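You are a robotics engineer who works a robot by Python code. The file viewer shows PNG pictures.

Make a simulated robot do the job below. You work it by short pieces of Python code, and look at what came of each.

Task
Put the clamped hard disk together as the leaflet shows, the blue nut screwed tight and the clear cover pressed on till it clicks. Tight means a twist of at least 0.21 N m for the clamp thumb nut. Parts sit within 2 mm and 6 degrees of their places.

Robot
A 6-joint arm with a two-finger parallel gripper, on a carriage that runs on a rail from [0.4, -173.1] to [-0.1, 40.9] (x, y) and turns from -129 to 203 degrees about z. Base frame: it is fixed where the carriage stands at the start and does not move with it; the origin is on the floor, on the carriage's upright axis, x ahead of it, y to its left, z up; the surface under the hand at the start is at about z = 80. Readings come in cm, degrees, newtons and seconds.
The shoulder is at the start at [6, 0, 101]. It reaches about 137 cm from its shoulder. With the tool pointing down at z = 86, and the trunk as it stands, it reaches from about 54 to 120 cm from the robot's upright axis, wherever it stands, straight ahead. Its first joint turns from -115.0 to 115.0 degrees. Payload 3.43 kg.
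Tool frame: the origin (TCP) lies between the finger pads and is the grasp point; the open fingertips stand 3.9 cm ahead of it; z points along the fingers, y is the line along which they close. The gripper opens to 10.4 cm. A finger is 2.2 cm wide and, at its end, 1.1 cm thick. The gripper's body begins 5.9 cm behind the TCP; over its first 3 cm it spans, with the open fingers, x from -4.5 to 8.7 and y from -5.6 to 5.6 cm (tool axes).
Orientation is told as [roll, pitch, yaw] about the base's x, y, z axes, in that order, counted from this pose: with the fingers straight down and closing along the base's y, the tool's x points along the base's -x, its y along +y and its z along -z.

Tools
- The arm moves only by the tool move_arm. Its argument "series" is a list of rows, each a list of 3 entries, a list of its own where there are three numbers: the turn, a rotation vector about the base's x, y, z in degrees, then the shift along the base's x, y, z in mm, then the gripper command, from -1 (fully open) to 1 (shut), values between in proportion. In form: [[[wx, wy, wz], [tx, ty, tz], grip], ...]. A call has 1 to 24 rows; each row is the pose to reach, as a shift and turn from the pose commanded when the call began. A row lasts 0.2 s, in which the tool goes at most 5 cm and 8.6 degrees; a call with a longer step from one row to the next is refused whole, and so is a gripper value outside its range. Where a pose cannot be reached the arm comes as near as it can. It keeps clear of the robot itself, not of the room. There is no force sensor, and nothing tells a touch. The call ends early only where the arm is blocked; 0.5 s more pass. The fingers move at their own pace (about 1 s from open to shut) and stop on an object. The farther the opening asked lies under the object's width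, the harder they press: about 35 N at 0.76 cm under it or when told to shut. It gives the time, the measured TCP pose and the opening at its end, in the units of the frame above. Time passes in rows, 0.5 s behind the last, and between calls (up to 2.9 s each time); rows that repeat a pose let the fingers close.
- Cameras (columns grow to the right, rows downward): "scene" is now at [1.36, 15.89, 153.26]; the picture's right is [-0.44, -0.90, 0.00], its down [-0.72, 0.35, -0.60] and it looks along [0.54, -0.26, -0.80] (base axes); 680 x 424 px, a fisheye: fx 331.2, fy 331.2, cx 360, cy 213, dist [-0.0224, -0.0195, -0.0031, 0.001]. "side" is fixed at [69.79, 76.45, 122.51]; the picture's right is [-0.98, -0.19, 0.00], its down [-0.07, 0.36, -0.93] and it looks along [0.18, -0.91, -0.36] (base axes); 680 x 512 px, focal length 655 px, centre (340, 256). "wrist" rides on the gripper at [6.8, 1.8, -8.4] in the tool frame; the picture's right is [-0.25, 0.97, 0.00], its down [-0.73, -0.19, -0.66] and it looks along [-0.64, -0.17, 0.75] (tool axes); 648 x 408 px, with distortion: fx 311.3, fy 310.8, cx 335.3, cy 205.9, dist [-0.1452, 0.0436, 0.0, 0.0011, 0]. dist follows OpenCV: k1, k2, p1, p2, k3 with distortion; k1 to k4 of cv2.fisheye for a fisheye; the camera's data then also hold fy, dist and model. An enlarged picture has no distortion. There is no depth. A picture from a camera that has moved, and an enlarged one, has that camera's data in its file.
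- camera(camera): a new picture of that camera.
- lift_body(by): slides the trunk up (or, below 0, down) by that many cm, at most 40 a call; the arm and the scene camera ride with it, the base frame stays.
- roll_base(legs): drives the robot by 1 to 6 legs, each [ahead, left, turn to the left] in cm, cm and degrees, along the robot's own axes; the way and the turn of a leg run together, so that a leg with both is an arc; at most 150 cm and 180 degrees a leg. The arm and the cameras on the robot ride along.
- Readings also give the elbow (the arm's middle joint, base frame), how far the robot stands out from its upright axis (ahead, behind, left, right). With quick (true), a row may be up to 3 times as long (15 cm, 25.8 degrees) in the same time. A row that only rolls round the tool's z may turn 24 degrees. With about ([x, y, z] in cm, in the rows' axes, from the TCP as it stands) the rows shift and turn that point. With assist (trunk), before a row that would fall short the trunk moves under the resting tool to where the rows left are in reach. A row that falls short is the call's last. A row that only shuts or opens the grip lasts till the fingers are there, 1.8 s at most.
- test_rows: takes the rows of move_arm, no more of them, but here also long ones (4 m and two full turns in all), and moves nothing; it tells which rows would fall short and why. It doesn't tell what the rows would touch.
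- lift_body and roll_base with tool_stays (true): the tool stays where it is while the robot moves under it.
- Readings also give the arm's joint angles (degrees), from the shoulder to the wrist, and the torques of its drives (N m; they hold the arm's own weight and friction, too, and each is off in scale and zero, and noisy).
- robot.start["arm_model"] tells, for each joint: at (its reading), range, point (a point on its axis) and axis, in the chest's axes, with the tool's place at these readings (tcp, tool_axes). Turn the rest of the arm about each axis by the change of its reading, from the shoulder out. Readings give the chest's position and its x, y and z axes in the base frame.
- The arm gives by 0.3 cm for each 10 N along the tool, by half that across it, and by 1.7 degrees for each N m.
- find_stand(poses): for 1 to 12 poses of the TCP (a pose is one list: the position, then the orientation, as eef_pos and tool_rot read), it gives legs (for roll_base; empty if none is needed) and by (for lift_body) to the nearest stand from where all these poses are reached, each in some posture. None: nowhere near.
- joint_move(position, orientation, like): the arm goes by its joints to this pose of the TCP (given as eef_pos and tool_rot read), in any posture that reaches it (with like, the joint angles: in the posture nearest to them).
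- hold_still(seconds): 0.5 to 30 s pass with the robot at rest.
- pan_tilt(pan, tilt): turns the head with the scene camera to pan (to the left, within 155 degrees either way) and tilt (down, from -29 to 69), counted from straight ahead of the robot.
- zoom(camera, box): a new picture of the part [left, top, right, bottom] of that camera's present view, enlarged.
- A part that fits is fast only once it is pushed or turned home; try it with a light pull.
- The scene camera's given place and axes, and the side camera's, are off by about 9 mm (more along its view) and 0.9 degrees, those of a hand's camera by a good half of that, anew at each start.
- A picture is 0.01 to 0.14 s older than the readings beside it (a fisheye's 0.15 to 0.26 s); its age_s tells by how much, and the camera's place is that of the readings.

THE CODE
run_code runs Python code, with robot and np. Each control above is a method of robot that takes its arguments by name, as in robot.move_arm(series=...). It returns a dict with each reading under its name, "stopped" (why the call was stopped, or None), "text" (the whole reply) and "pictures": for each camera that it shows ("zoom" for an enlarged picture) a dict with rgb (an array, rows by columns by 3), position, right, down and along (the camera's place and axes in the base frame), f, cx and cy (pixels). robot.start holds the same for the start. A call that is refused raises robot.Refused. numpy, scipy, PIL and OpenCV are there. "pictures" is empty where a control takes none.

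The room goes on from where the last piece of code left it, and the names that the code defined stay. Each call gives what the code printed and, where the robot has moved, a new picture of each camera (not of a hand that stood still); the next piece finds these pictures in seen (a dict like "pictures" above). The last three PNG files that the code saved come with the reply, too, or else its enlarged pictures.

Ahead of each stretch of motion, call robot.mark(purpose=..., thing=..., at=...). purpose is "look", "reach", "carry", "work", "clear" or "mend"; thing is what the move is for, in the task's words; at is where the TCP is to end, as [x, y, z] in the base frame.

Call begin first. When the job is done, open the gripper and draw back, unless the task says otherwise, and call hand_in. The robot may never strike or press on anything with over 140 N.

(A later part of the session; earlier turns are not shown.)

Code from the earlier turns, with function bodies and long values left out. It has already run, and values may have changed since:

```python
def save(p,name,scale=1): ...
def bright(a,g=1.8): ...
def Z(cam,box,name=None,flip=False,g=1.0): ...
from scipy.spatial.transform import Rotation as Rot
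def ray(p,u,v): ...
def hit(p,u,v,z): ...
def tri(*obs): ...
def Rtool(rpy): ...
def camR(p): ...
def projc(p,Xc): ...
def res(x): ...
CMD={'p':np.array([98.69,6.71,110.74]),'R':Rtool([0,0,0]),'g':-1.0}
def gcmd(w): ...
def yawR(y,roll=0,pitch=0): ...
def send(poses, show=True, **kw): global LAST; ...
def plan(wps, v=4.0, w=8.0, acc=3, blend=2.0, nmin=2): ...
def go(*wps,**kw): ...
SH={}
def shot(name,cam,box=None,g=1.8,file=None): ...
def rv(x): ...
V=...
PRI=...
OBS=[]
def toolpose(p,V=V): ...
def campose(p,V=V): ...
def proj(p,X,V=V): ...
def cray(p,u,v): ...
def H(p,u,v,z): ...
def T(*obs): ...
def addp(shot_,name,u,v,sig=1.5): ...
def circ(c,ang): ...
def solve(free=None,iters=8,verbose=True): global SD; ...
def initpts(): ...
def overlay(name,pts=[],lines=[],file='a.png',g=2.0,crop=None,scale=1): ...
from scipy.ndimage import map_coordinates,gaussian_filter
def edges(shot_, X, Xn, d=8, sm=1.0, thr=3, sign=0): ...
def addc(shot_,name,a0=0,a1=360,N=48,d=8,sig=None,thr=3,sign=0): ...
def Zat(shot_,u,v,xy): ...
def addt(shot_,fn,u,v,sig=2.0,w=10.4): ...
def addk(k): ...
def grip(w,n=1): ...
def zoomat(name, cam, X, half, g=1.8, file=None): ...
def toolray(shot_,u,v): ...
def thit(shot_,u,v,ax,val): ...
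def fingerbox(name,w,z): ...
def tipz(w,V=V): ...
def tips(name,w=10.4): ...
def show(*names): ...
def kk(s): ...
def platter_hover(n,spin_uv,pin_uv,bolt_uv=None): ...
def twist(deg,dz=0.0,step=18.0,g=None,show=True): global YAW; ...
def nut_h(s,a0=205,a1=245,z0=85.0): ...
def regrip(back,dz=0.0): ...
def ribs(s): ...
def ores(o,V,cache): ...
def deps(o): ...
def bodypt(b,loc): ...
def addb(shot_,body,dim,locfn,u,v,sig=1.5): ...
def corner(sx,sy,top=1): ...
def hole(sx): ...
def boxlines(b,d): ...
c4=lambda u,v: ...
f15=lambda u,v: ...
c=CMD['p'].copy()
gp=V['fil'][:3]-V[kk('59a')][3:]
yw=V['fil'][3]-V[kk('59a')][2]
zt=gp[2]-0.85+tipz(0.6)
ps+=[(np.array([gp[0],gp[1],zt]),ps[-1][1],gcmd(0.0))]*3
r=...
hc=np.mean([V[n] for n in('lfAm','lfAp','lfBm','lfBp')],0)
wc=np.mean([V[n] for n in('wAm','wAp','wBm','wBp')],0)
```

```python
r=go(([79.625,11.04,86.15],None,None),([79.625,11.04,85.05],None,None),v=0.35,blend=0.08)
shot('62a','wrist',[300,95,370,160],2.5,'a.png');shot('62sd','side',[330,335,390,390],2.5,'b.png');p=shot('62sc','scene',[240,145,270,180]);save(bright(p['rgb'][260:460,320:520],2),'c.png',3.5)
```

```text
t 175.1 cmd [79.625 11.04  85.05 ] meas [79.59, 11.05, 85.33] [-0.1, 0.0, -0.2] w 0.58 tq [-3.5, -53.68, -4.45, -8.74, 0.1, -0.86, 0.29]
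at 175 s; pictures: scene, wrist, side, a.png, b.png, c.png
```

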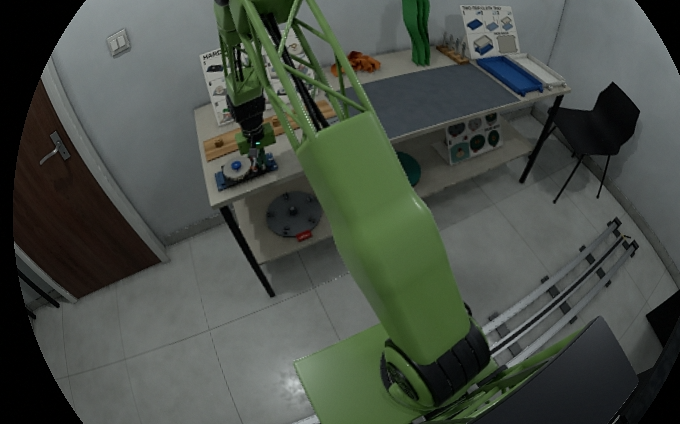

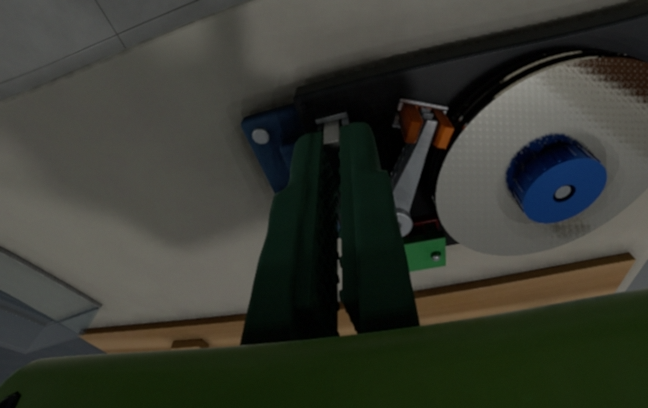

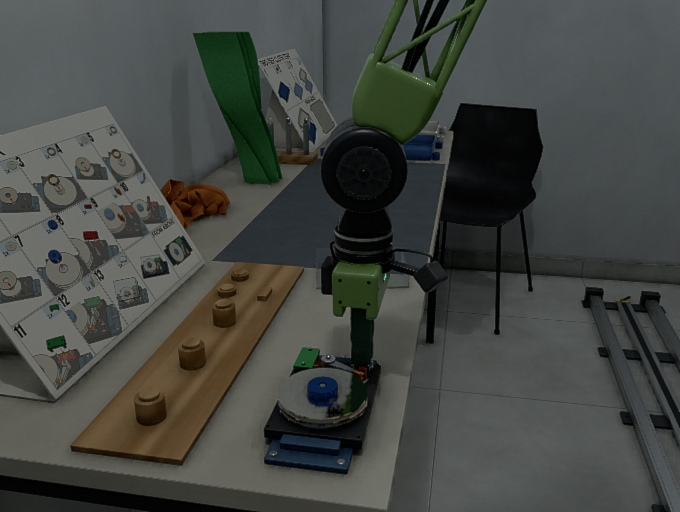

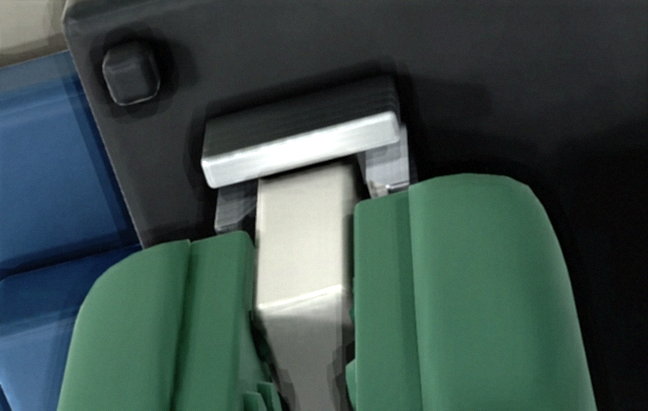

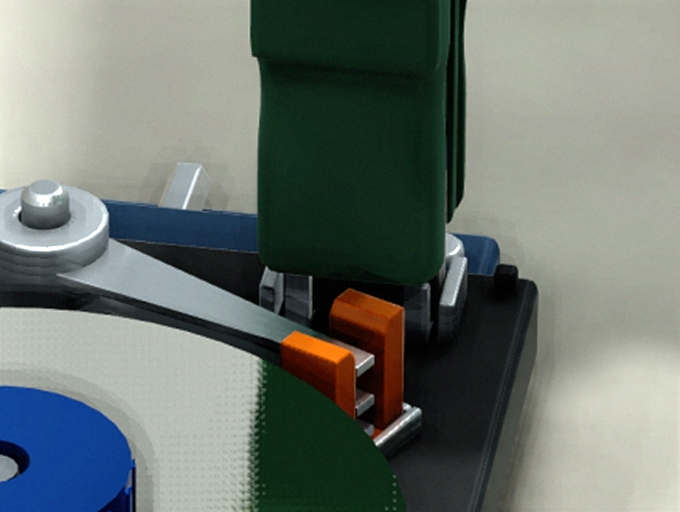

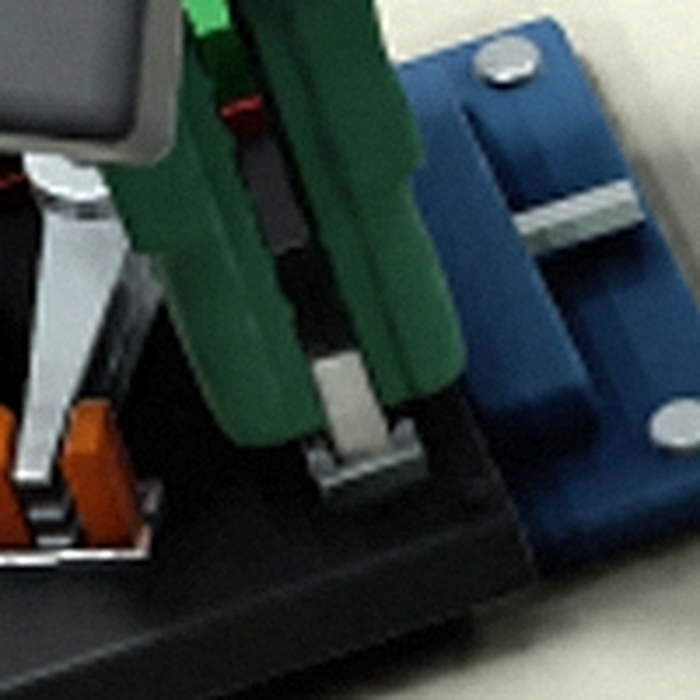

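```python
V['cov']=np.array([85.,-20.8,83.3,12.5]);V['covD']=np.array([14.6,10.1,3.25,0.3])
def rim(sx,sy): return lambda d:[sx*d[0]/2,sy*d[1]/2,-d[2]+d[3]]
C={'s_sdR':[(corner(1,1,0),(161,222)),(corner(-1,1,0),(542,217)),(rim(1,1),(161,213)),(rim(-1,1),(542,209)),(corner(1,-1),(163,54)),(corner(-1,-1),(514,50)),(corner(-1,1),(543,145))],
'14sd':[(corner(1,1,0),(93,338)),(corner(-1,1,0),(620,331)),(rim(1,1),(93,325)),(rim(-1,1),(620,318)),(corner(1,-1),(96,104)),(corner(-1,-1),(582,98)),(corner(-1,1),(622,230))],
'18sc':[(corner(1,-1),(295,294)),(corner(-1,-1),(496,451)),(corner(-1,1),(316,547)),(rim(1,-1),(297,338)),(rim(-1,-1),(498,496))],
'14c':[(corner(1,1),(249,276)),(rim(1,1),(313,224))],'40c':[(rim(1,-1),(296,136)),(corner(1,-1),(371,186))],'49c':[(corner(-1,1,0),(146,54)),(rim(-1,1),(134,66)),(corner(-1,1),(40,146))]}
for s_,L in C.items():
    for fn,uv in L: addb(s_,'cov','covD',fn,*uv,1.5)
solve(verbose=False);show('cov','covD')
for o in OBS:
    if o['name']=='cov': print(o['shot'],(ores(o,V,{})*o['sig']).round(1),end=';')
for s,f in(('14c','a.png'),('40c','b.png'),('49c','c.png')): overlay(s,[],boxlines(V['cov'],V['covD']),file=f,g=2.2,scale=1.5)
```

```text
cov [ 84.928 -20.566  83.075  12.519] [0.03  0.036 0.029 0.115]
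covD [14.564 10.059  3.068  0.396] [0.024 0.049 0.029 0.029]
s_sdR [1.4 0.9];s_sdR [-0.5  1. ];s_sdR [1.3 0.4];s_sdR [-0.1 -0.4];s_sdR [0.5 0.3];s_sdR [0.6 0.2];s_sdR [ 1.4 -0.6];14sd [ 1.3 -0.4];14sd [-1.2 -0.1];14sd [ 1.1 -0.4];14sd [-0.7 -0.1];14sd [-0.2  0.5];14sd [-0.5  0.8];14sd [ 0.8 -0.9];18sc [-2.1 -4.9];18sc [ 3.2 -1.8];18sc [-1.9  1.5];18sc [-1.9  0.3];18sc [-0.4  2.3];14c [-2.5  1.3];14c [ 0.4 -0.5];40c [1.4 2.3];40c [-1.6 -2.7];49c [0.2 1.7];49c [ 0.2 -0.3];49c [-0. -2.];
at 175 s; pictures: a.png, b.png, c.png
```

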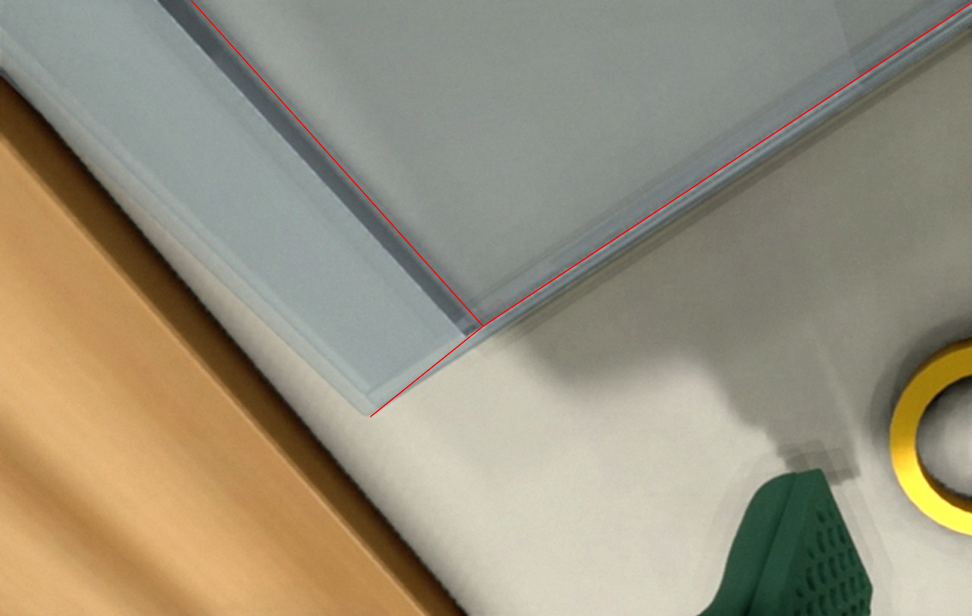

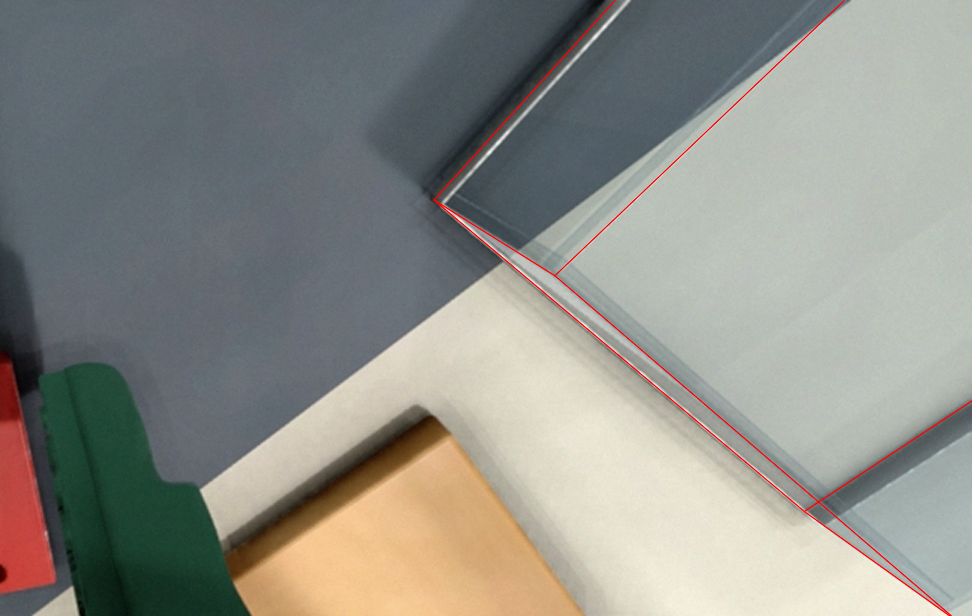

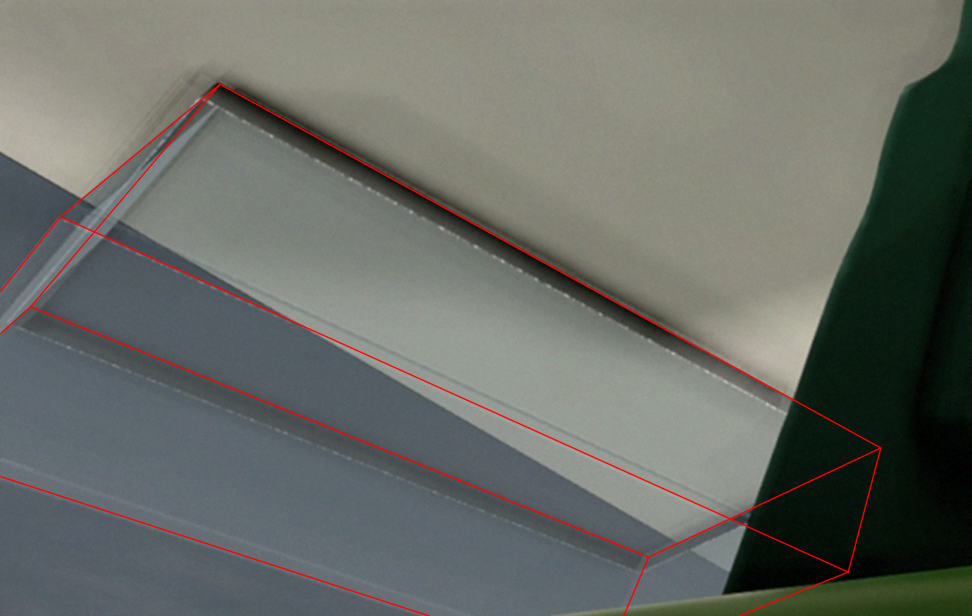

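```python
B={'8f':dict(buPM=(299,104)),'18n':dict(buPP=(477,216)),'42b':dict(buMM=(589,201)),'51b':dict(buMP=(219,95)),'6p':dict(buMP=(61,223)),'61a':dict(buMM=(208,106)),
'sd_end':dict(buMP=(74,164),buMM=(597,214)),'5sd':dict(buPP=(62,412),buPM=(503,463)),'45b':dict(buMM=(422,76)),'24c':dict(buPP=(285,72)),'13a':dict(buPM=(484,327),buPP=(209,382)),'42c':dict(buMM=(438,22))}
for s_,d in B.items():
    for n,uv in d.items(): addp(s_,n,*uv,2)
V['base']=np.array([82.55,17.1,82.02,90.]);V['baseD']=np.array([14.6,10.1,0.9]);PRI['baseD']=(V['baseD'].copy(),np.array([1,1,.1]))
for s_,fn,uv in(('8f',corner(1,1),(334,69)),('18n',corner(1,-1),(431,243)),('42b',corner(-1,1),(606,173)),('51b',corner(-1,-1),(220,55)),('sd_end',corner(-1,1),(620,224)),('sd_end',corner(-1,-1),(62,170)),('5sd',corner(1,-1),(42,430)),('5sd',corner(1,1),(520,483)),('61a',corner(-1,1),(174,71)),('24c',corner(1,-1),(267,55))): addb(s_,'base','baseD',fn,*uv,2.5)
initpts();solve(verbose=False);show('buPP','buPM','buMP','buMM','base','baseD')
BC=np.mean([V[n] for n in('buPP','buPM','buMP','buMM')],0);d=(V['buPP']+V['buPM']-V['buMP']-V['buMM'])/2;print(BC,np.degrees(np.arctan2(d[1],d[0])))
overlay('5sd',[V['buPP'],V['buPM'],V['buMP']],boxlines(V['base'],V['baseD'])[:1],file='a.png');overlay('51b',[V['buMP']],boxlines(V['base'],V['baseD'])[:1],file='b.png')
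```

```text
buPP [87.203 23.942 82.257] [0.027 0.029 0.039]
buPM [77.811 23.904 82.29 ] [0.024 0.031 0.045]
buMP [87.227 10.164 82.289] [0.02  0.024 0.039]
buMM [77.875 10.108 82.26 ] [0.02  0.023 0.033]
base [82.519 17.042 81.992 90.14 ] [0.018 0.02  0.031 0.102]
baseD [14.414 10.082  0.9  ] [0.034 0.027 0.1  ]
[82.529 17.03  82.274] 90.18267131848262
at 175 s; pictures: a.png, b.png
```

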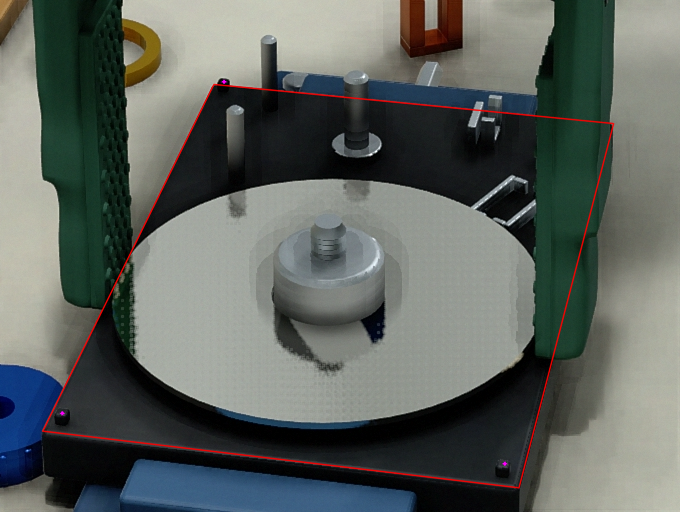

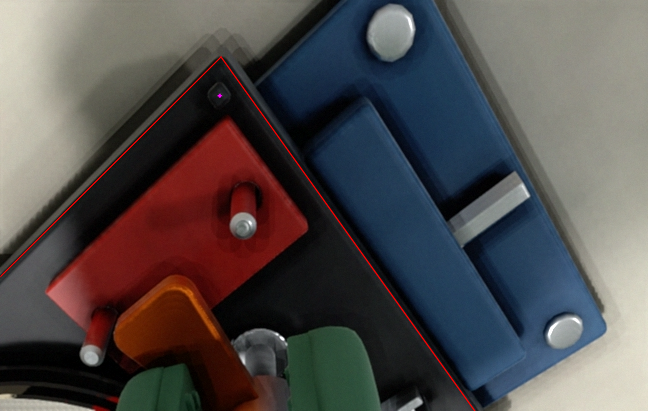

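```python
robot.mark(purpose='clear',thing='white filter',at=[79.62,11.04,88.5])
c=CMD['p'].copy()
send([(c+[0,0,0.28],CMD['R'],gcmd(1.1))]*2,show=False)
gp=V['cov'][:3].copy()
robot.mark(purpose='reach',thing='clear cover',at=[gp[0],gp[1],85.2])
r=go(([c[0],c[1],89.8],None,gcmd(1.3)),([c[0]+1,c[1]-6,90.6],None,gcmd(4.0)),([gp[0],gp[1],90.6],yawR(12.5),-1),([gp[0],gp[1],87.6],None,None),v=3.6,w=8.3,blend=1.5)
shot('63w','wrist');shot('63sd','side',[300,215,425,305],2.2,'b.png');shot('63r','side',[290,340,390,400],2.2,'c.png');shot('63a','wrist',[150,0,560,290],2.2,'a.png')
```

```text
t 178.8 cmd [ 84.927 -20.566  87.6  ] meas [84.92, -20.53, 87.46] [0.0, 0.2, 12.5] w 10.41 tq [-4.17, -62.35, -4.41, -12.1, 0.01, -0.89, 0.2]
at 179 s; pictures: scene, wrist, side, b.png, c.png, a.png
```

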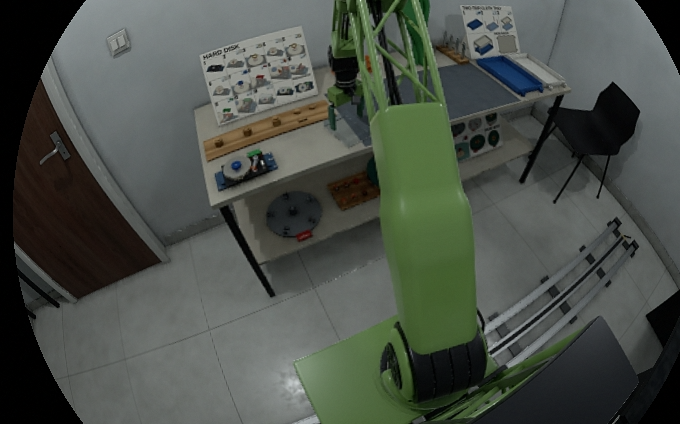

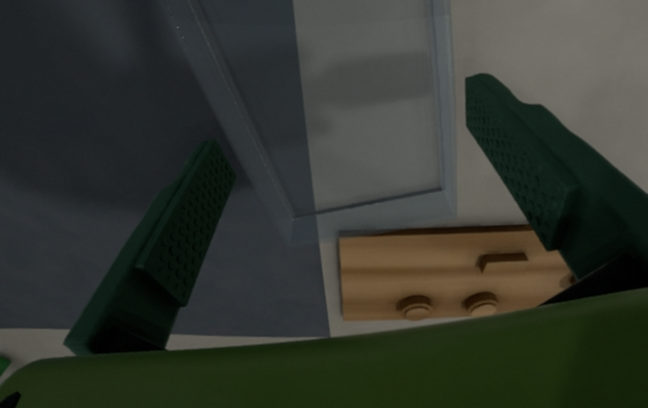

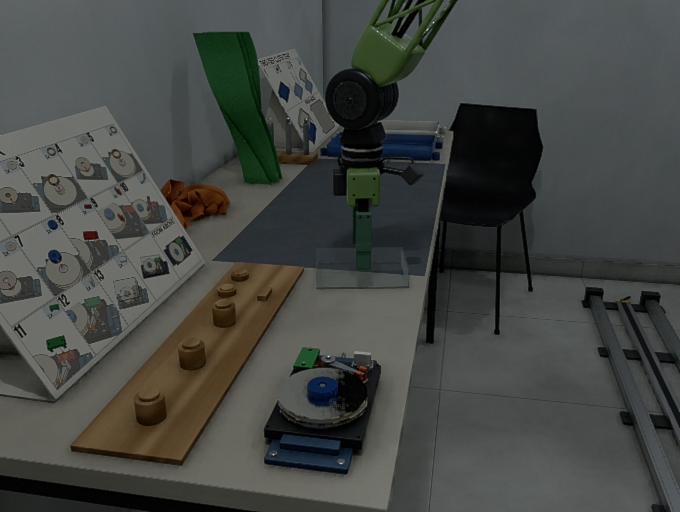

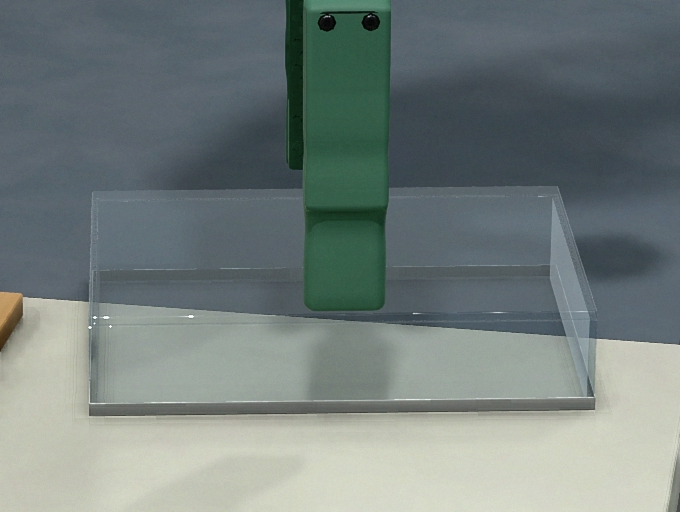

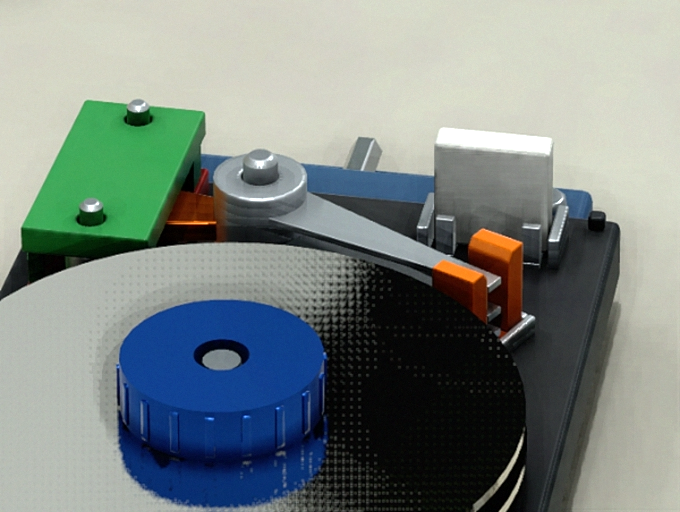

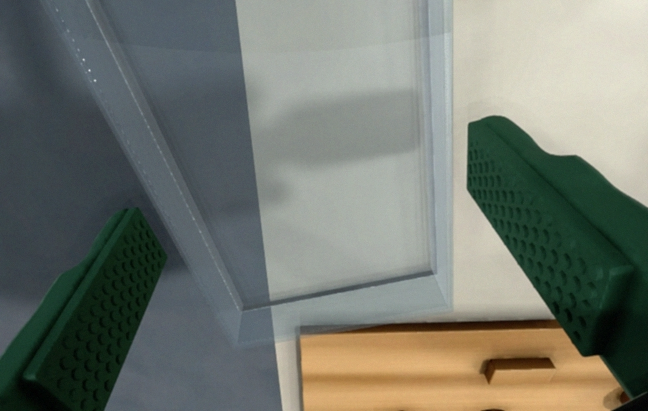

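```python
print('filter top',H('63r',441,127,84.02),H('63r',552,137,84.02))
def stretch(a,lo=1,hi=99.5):
    l,h=np.percentile(a,[lo,hi]);return np.clip((a.astype(float)-l)/(h-l)*255,0,255).astype(np.uint8)
for n,b,f in(('63L',[150,0,320,260],'a.png'),('63R',[400,0,520,240],'b.png'),('63F',[270,170,470,260],'c.png')):
    p=shot(n,'wrist',b);q=dict(p);q['rgb']=stretch(p['rgb']);SH[n+'s']=q
    overlay(n+'s',[],[np.linspace(L[i],L[i+1],10) for L in boxlines(V['cov'],V['covD'])[:1] for i in range(4)],file=f,g=1,scale=1.6)
```

```text
filter top [80.55  10.612 84.02 ] [78.616 10.59  84.02 ]
at 179 s; pictures: a.png, b.png, c.png
```

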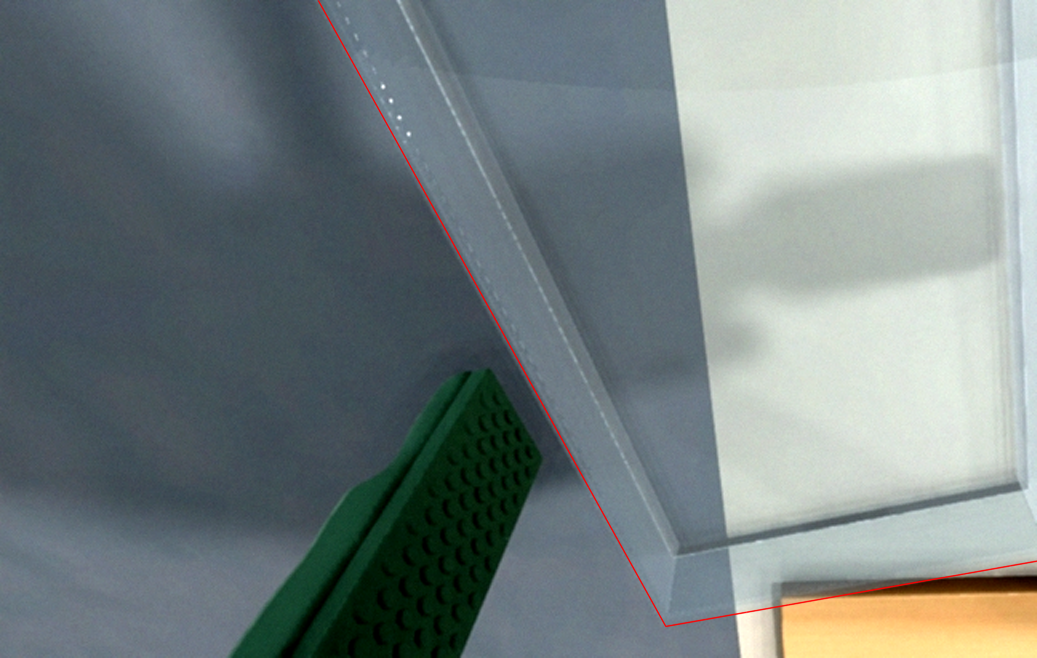

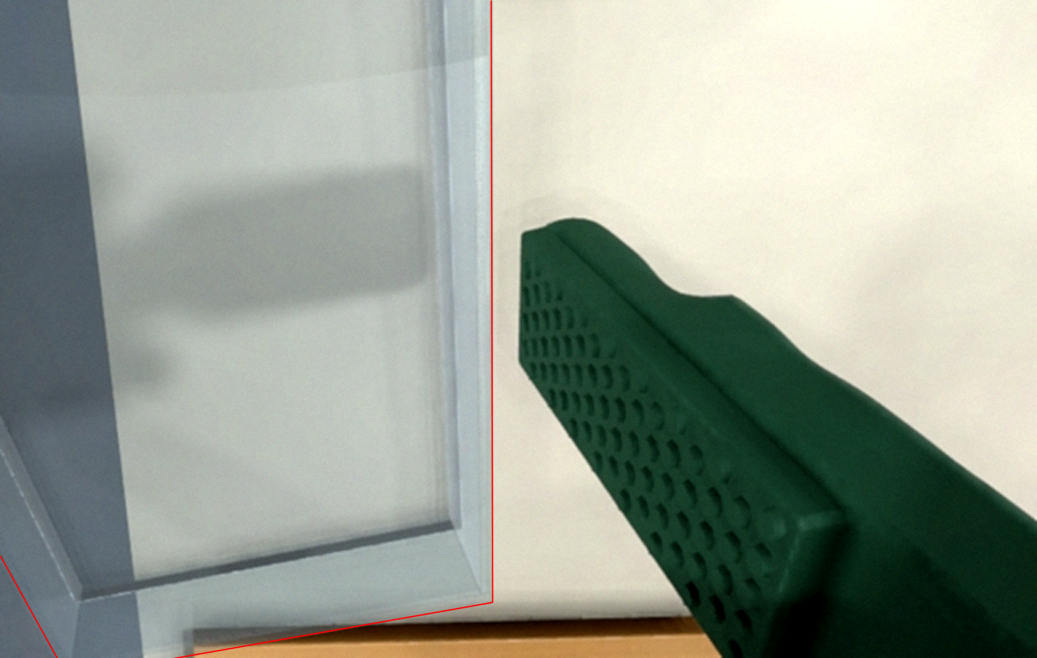

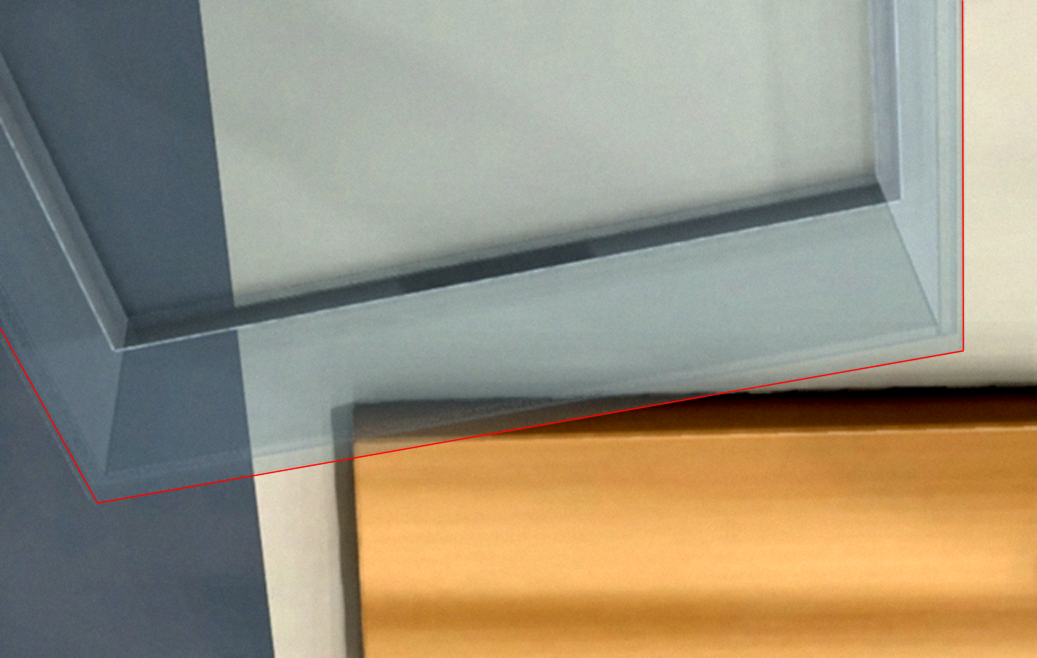

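```python
import matplotlib; matplotlib.use('Agg'); import matplotlib.pyplot as plt
def prof(s,body,axis,vals,others,z=0.0):
    im=SH[s]['rgb'].astype(float);out=[]
    for v in vals:
        loc=np.array([[o,v,z] if axis==1 else [v,o,z] for o in others]);q=proj(s,bodypt(body,loc))
        out.append([map_coordinates(im[...,c],[q[:,1],q[:,0]],order=1).mean() for c in range(3)])
    return np.array(out)
shot('63L2','wrist',[175,60,275,200]);shot('63R2','wrist',[420,40,480,160])
fig,ax=plt.subplots(2,2,figsize=(11,7))
vs=np.arange(4.6,5.4,0.005)
for j,(s,sg) in enumerate((('63L2',-1),('63R2',1))):
    for i,us in enumerate((np.linspace(-2,0,30),np.linspace(0.5,2.5,30))):
        pr=prof(s,V['cov'],1,sg*vs,us);ax[i,j].plot(sg*vs,pr);ax[i,j].set_title(s+' u=%.1f'%us.mean());ax[i,j].grid()
plt.tight_layout();plt.savefig('a.png',dpi=80)
print(V['cov'],toolpose(SH['63L2'])[1])
```

```text
Traceback (most recent call last):
  File "code115", line 2, in <module>
    import matplotlib; matplotlib.use('Agg'); import matplotlib.pyplot as plt
    ^^^^^^^^^^^^^^^^^
ModuleNotFoundError: No module named 'matplotlib'
at 179 s; pictures: none, as the robot has not moved
```

```python
def prof(s,body,axis,vals,others,z=0.0):
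    im=SH[s]['rgb'].astype(float);out=[]
    for v in vals:
        loc=np.array([[o,v,z] if axis==1 else [v,o,z] for o in others]);q=proj(s,bodypt(body,loc))
        out.append([map_coordinates(im[...,c],[q[:,1],q[:,0]],order=1).mean() for c in range(3)])
    return np.array(out)
shot('63L2','wrist',[175,60,275,200]);shot('63R2','wrist',[420,40,480,160])
vs=np.arange(4.8,5.3,0.02);print(vs)
for s,sg in(('63L2',-1),('63R2',1)):
    for us in(np.linspace(-1.5,0,40),np.linspace(0.5,2.5,40)):
        print(s,us.mean().round(1),prof(s,V['cov'],1,sg*vs,us).sum(1).round(0))
us=np.arange(7.0,7.6,0.02);print(us);print(prof('63F',V['cov'],0,us,np.linspace(2,4.5,40)).sum(1).round(0))
print(V['cov'],toolpose(SH['63L2'])[1])
```

```text
[4.8  4.82 4.84 4.86 4.88 4.9  4.92 4.94 4.96 4.98 5.   5.02 5.04 5.06 5.08 5.1  5.12 5.14 5.16 5.18 5.2  5.22 5.24 5.26 5.28]
63L2 -0.8 [144. 137. 138. 137. 137. 142. 145. 141. 130. 124. 122. 121. 119. 117. 114.  99.  90.  90.  90.  91.  91.  91.  91.  91.  89.]
63L2 1.5 [145. 139. 138. 139. 139. 141. 145. 144. 136. 128. 125. 124. 123. 122. 123. 112.  99.  97.  97.  98.  98.  98.  97.  96.  95.]
63R2 -0.8 [226. 241. 248. 249. 250. 247. 245. 246. 235. 240. 233. 210. 221. 253. 255. 256. 256. 256. 256. 256. 257. 257. 255. 254. 254.]
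63R2 1.5 [222. 235. 238. 238. 239. 236. 232. 233. 224. 235. 231. 212. 227. 256. 257. 257. 257. 258. 258. 258. 258. 256. 256. 256. 255.]
[7.   7.02 7.04 7.06 7.08 7.1  7.12 7.14 7.16 7.18 7.2  7.22 7.24 7.26 7.28 7.3  7.32 7.34 7.36 7.38 7.4  7.42 7.44 7.46 7.48 7.5  7.52 7.54 7.56
 7.58]
[207. 211. 211. 210. 207. 203. 201. 198. 195. 191. 186. 181. 177. 173. 168. 160. 151. 144. 139. 133. 127. 119. 111. 105. 100.  96.  93.  89.  84.
  81.]
[ 84.927 -20.566  83.079  12.516] [ 84.927 -20.566  87.6  ]
at 179 s; pictures: 441_zoom.png, 442_zoom.png
```

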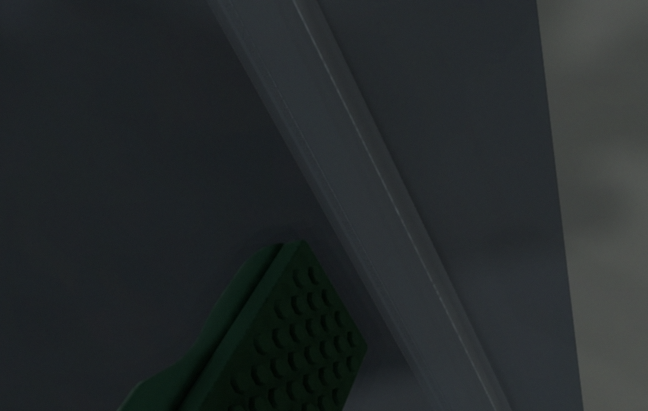

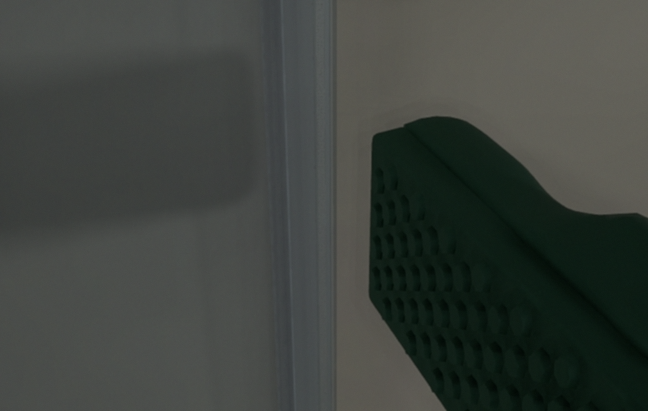

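```python
gp=bodypt(V['cov'],[0,-0.028,0])[0]
r=go(([gp[0],gp[1],87.3],None,None),([gp[0],gp[1],86.5],None,None),v=0.5,blend=0.1)
shot('64R','wrist',[420,40,480,160]);shot('64L','wrist',[175,60,275,200])
if r['joint torques'][1]<-59.0 and r['eef_pos'][2]<86.75:
    ps=plan([([gp[0],gp[1],85.2],None,None)],v=0.7)
    ps+=[(ps[-1][0],ps[-1][1],gcmd(9.3))]*2
    r=send(ps)
shot('65a','wrist',[150,0,560,290],2.2,'a.png');shot('65sd','side',[300,215,425,305],2.2,'b.png')
```

```text
t 180.2 cmd [ 84.933 -20.593  86.5  ] meas [84.87, -20.51, 86.54] [0.0, 0.2, 12.5] w 10.41 tq [-3.78, -61.7, -3.91, -12.34, 0.08, -0.75, 0.18]
t 182.0 cmd [ 84.933 -20.593  85.2  ] meas [84.77, -20.64, 85.24] [-0.1, 0.2, 12.5] w 10.16 tq [-3.5, -61.38, -4.07, -11.88, 0.23, -0.9, 0.17]
at 182 s; pictures: scene, wrist, side, a.png, b.png
```

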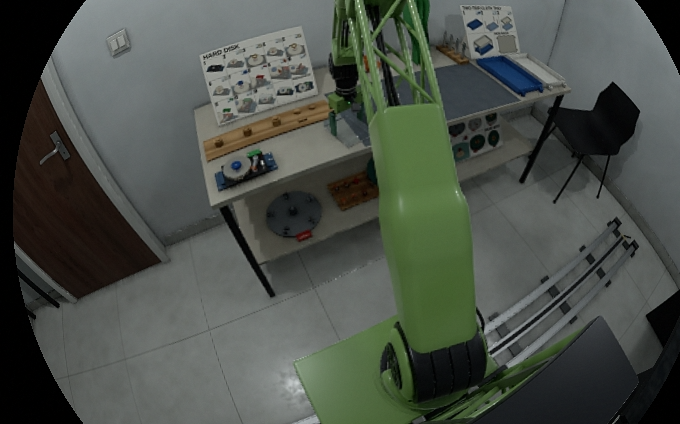

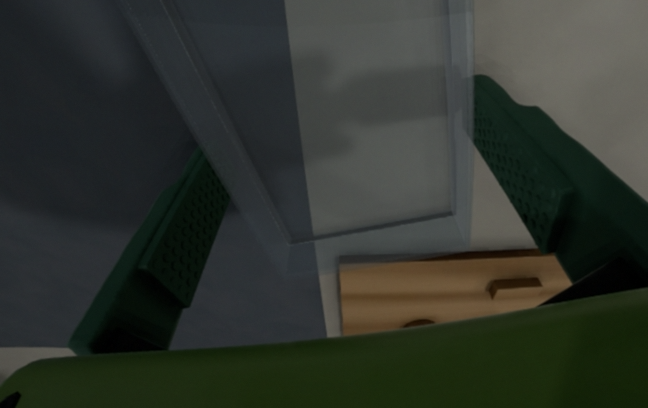

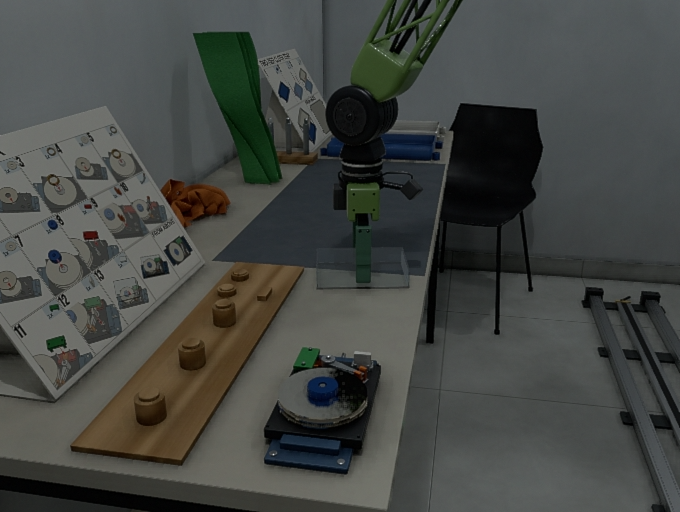

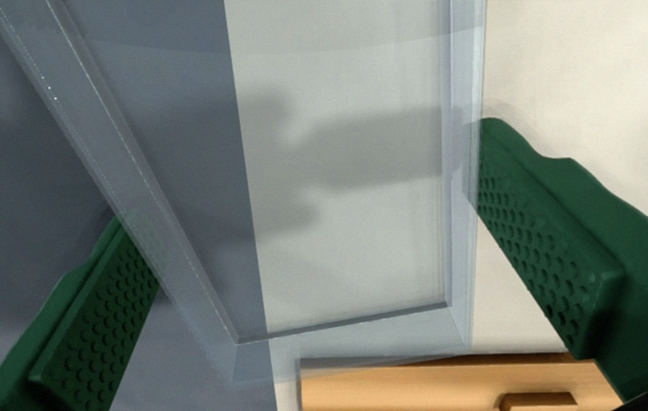

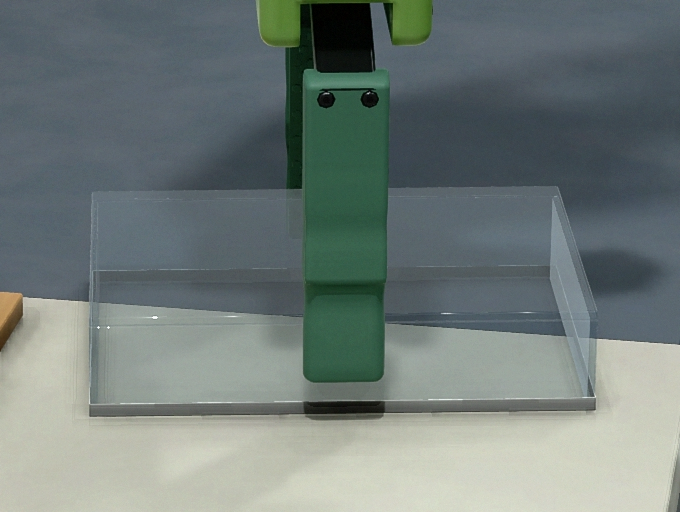

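```python
robot.mark(purpose='carry',thing='clear cover',at=[82.53,17.03,87.2])
c=CMD['p'].copy()
r=go(([c[0],c[1],91.6],None,None),([82.52,17.03,91.6],yawR(90.15),None),([82.52,17.03,90.0],None,None),v=3.4,w=8.0,blend=1.3)
shot('66w','wrist');shot('66a','wrist',[150,0,560,290],2.2,'a.png');shot('66sd','side',[250,320,400,460],2.2,'b.png');shot('66sc','scene',[210,135,285,200],2,'c.png')
```

```text
t 185.6 cmd [82.52 17.03 90.  ] meas [82.5, 17.14, 89.96] [-0.2, -0.2, 90.0] w 10.16 tq [-3.32, -59.94, -4.13, -12.15, 0.16, -0.85, 0.18]
at 186 s; pictures: scene, wrist, side, a.png, b.png, c.png
```

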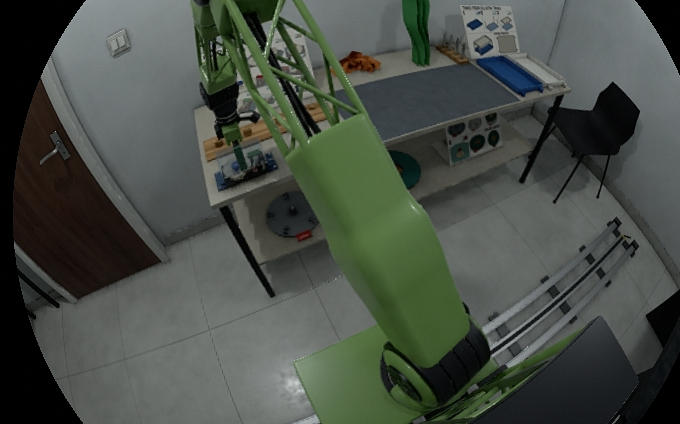

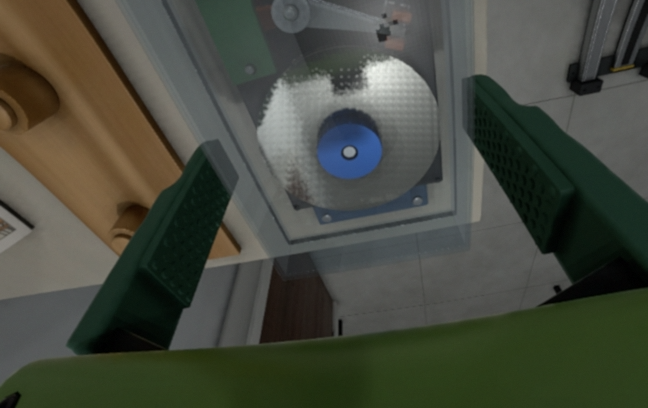

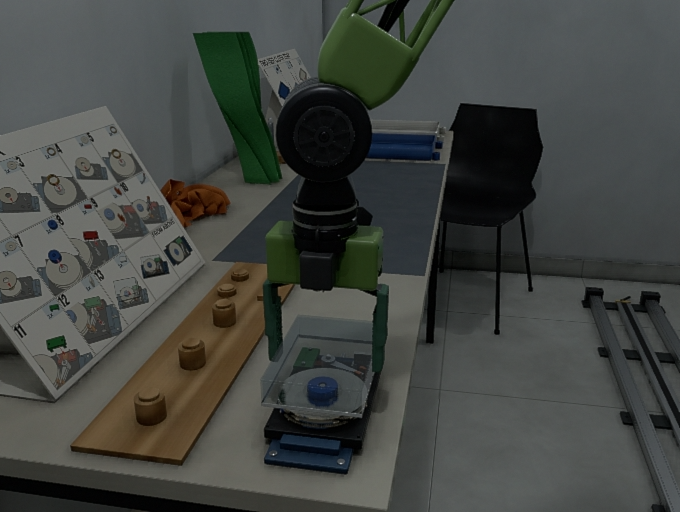

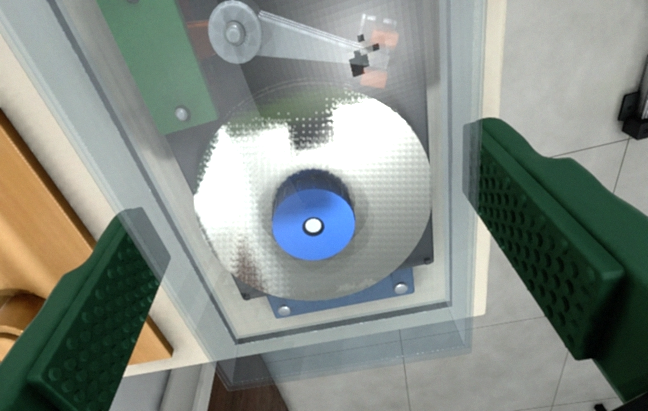

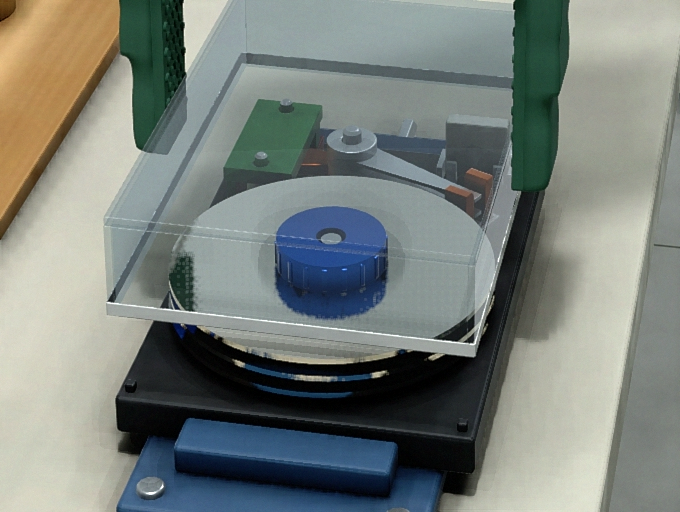

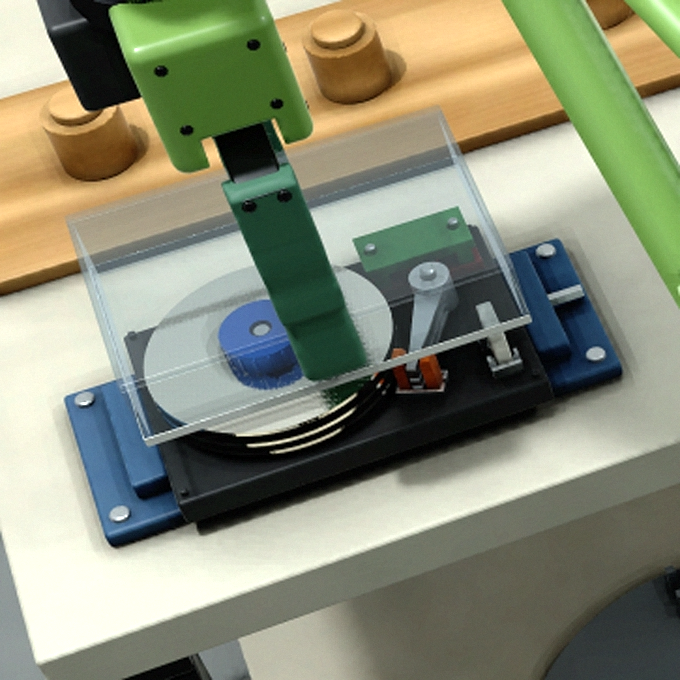

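```python
shot('66s1','side',[252,370,370,445],2.4,'a.png');shot('66f','wrist',[270,165,480,290],2.2,'b.png');shot('66s2','side',[285,305,390,375],2.4,'c.png');shot('66p','wrist',[220,0,420,100])
```

```text
at 186 s; pictures: a.png, b.png, c.png
```

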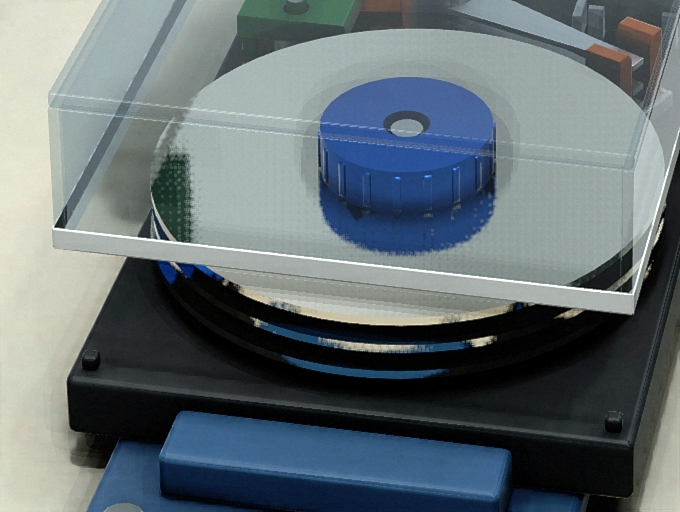

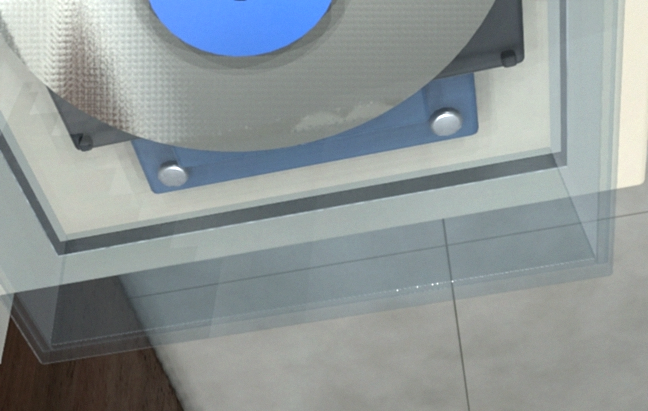

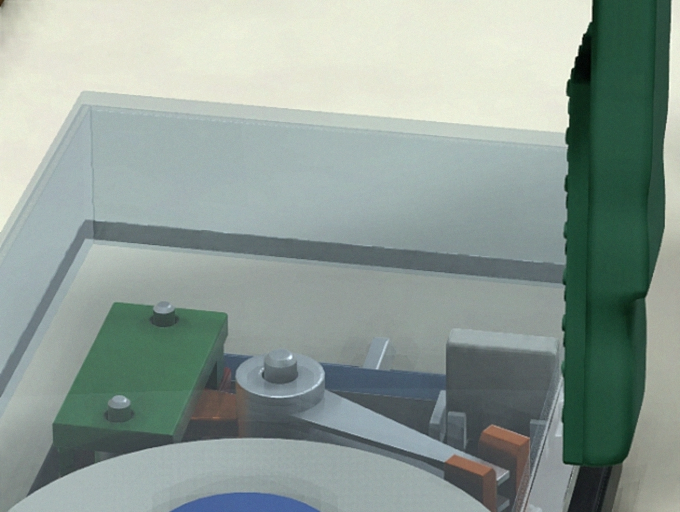

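```python
def bodypt6(b,loc):
    R=Rot.from_euler('xyz',[b[4],b[5],b[3]],degrees=True).as_matrix(); return b[:3]+np.atleast_2d(loc)@R.T
def addb6(shot_,body,dim,locfn,u,v,sig=1.5):
    addk(SH[shot_]['k'])
    OBS.append(dict(shot=shot_,kind='fn',name=body,deps=[body,dim],fn=lambda V:bodypt6(V[body],locfn(V[dim]))[0],uv=np.array([u,v],float),sig=sig))
PRI['covD']=(np.array([14.6,10.16,3.05,0.4]),np.array([.1,.02,.2,.1]))
V['cov66']=np.array([82.52,17.03,87.85,90.1,0,0])
C={'66s1':[(corner(1,-1,0),(53,246)),(corner(1,1,0),(635,315)),(rim(1,-1),(52,227)),(rim(1,1),(634,294)),(corner(1,-1),(48,93)),(corner(1,1),(636,156))],
'66s2':[(corner(-1,-1),(81,90)),(rim(-1,-1),(85,219))],
'66f':[(corner(1,-1),(44,365)),(corner(1,1),(613,274)),(rim(1,-1),(57,256)),(rim(1,1),(567,165))],
'66sc':[(corner(1,1,0),(146,447)),(corner(-1,1,0),(530,323)),(corner(1,-1),(66,215)),(corner(-1,-1),(440,107))]}
for s_,L in C.items():
    for fn,uv in L: addb6(s_,'cov66','covD',fn,*uv,1.5)
for s_,d in {'66s1':dict(buPP=(91,354),buPM=(614,416),spin=(407,127)),'66f':dict(boltPP=(173,175),boltPM=(446,123),buPM=(509,59),buPP=(84,143)),'66a':dict(spin=(313.5,226),pivot=(235,33),pin1=(181,115)),
 '66sc':dict(boltPP=(84,399),boltPM=(120,513),boltMP=(546,250),boltMM=(596,353),spin=(261,329),pivot=(428,271)),'66s2':dict(pivot=(280,356),pin2=(163,305),pin1=(119,399))}.items():
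    for n,uv in d.items(): addp(s_,n,*uv,1.5 if s_!='66a' else 1.0)
solve(verbose=False);show(kk('66a'),'cov66','covD','base')
BC=np.mean([V[n] for n in('buPP','buPM','buMP','buMM')],0);d=(V['buPP']+V['buPM']-V['buMP']-V['buMM'])/2;e=(V['buPP']+V['buMP']-V['buPM']-V['buMM'])/2
print(BC,np.degrees(np.arctan2(d[1],d[0])),np.degrees(np.arctan2(e[1],e[0]))+90)
print('bottom centre',bodypt6(V['cov66'],[0,0,-V['covD'][2]]))
for o in OBS:
    if o['name']=='cov66': print(o['shot'],(ores(o,V,{})*o['sig']).round(1),end=';')
```

```text
k97 [ 0.041 -0.021 -0.069  0.039  0.025  0.027] [0.127 0.118 0.111 0.023 0.024 0.033]
cov66 [82.532 17.074 87.795 90.057 -0.15  -0.247] [0.018 0.024 0.027 0.092 0.125 0.113]
covD [14.565 10.153  3.052  0.378] [0.021 0.014 0.019 0.02 ]
base [82.517 17.04  81.982 90.149] [0.018 0.02  0.031 0.101]
[82.53  17.027 82.264] 90.17640860991749 90.23968807019996
bottom centre [[82.54  17.088 84.742]]
66s1 [ 1.2 -0.7];66s1 [-2.2 -2.6];66s1 [ 1.2 -0.2];66s1 [-1.  -0.5];66s1 [-1.6  0.4];66s1 [-1.   1.2];66s2 [-0.5 -1.5];66s2 [-1.1 -0.7];66f [-1.6  0.3];66f [1.2 0.7];66f [2.1 0.3];66f [-0.3  0.3];66sc [3.5 7.2];66sc [1.5 7.3];66sc [-0.3  9.3];66sc [-0.4  6.1];
at 186 s; pictures: none, as the robot has not moved
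```

```python
OBS[:]=[o for o in OBS if not(o['shot']=='66sc' and o['name']=='cov66')]
print([SH[s]['age_s'] for s in('66s1','66f','66sc')])
solve(verbose=False);show(kk('66a'),'cov66','covD','base')
BC=np.mean([V[n] for n in('buPP','buPM','buMP','buMM')],0);print(BC)
print('bottom centre',bodypt6(V['cov66'],[0,0,-V['covD'][2]]))
for o in OBS:
    if o['name']=='cov66': print(o['shot'],(ores(o,V,{})*o['sig']).round(1),end=';')
# near-end check that needs no length: cover's near bottom edge against the base's near edge
print(bodypt6(V['cov66'],[[7.3,-5.08,-3.05],[7.3,5.08,-3.05],[-7.3,-5.08,-3.05],[-7.3,5.08,-3.05]]))
print(np.array([V[n] for n in('buPP','buPM','buMP','buMM')]))
```

```text
[0.039, 0.022, 0.221]
k97 [ 0.073 -0.051 -0.041  0.037  0.022  0.008] [0.128 0.118 0.111 0.023 0.024 0.034]
cov66 [82.523 17.057 87.767 90.052 -0.242 -0.361] [0.018 0.027 0.028 0.095 0.126 0.119]
covD [14.565 10.155  3.068  0.401] [0.023 0.014 0.019 0.02 ]
base [82.518 17.04  81.985 90.152] [0.018 0.02  0.031 0.101]
[82.531 17.026 82.266]
bottom centre [[82.536 17.076 84.699]]
66s1 [1.5 0.1];66s1 [-1.9 -1. ];66s1 [ 1.5 -0.6];66s1 [-0.5 -0.1];66s1 [-1.   0.2];66s1 [-0.3  1.8];66s2 [ 0.2 -0.2];66s2 [-0.7  0.3];66f [-1.8 -0.1];66f [ 1.4 -0.1];66f [1.8 0.2];66f [-0.1 -0. ];[[87.609 24.381 84.785]
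 [77.449 24.372 84.742]
 [87.622  9.781 84.693]
 [77.462  9.772 84.65 ]]
[[87.201 23.93  82.259]
 [77.816 23.906 82.27 ]
 [87.228 10.162 82.282]
 [77.877 10.106 82.252]]
at 186 s; pictures: none, as the robot has not moved
```

```python
Rc_=yawR(90.25,-0.3,0.2)
r=go(([82.525,17.015,89.8],Rc_,None),([82.525,17.015,87.75],None,None),v=0.6,blend=0.1)
shot('67s1','side',[252,385,370,460],2.4,'a.png');shot('67f','wrist',[270,175,480,300],2.2,'b.png');shot('67s2','side',[285,320,390,390],2.4,'c.png')
```

```text
t 187.0 cmd [82.525 17.015 87.75 ] meas [82.53, 17.01, 87.79] [-0.3, 0.1, 90.2] w 10.16 tq [-4.07, -60.39, -4.23, -11.75, 0.01, -0.7, 0.27]
at 187 s; pictures: scene, wrist, side, a.png, b.png, c.png
```

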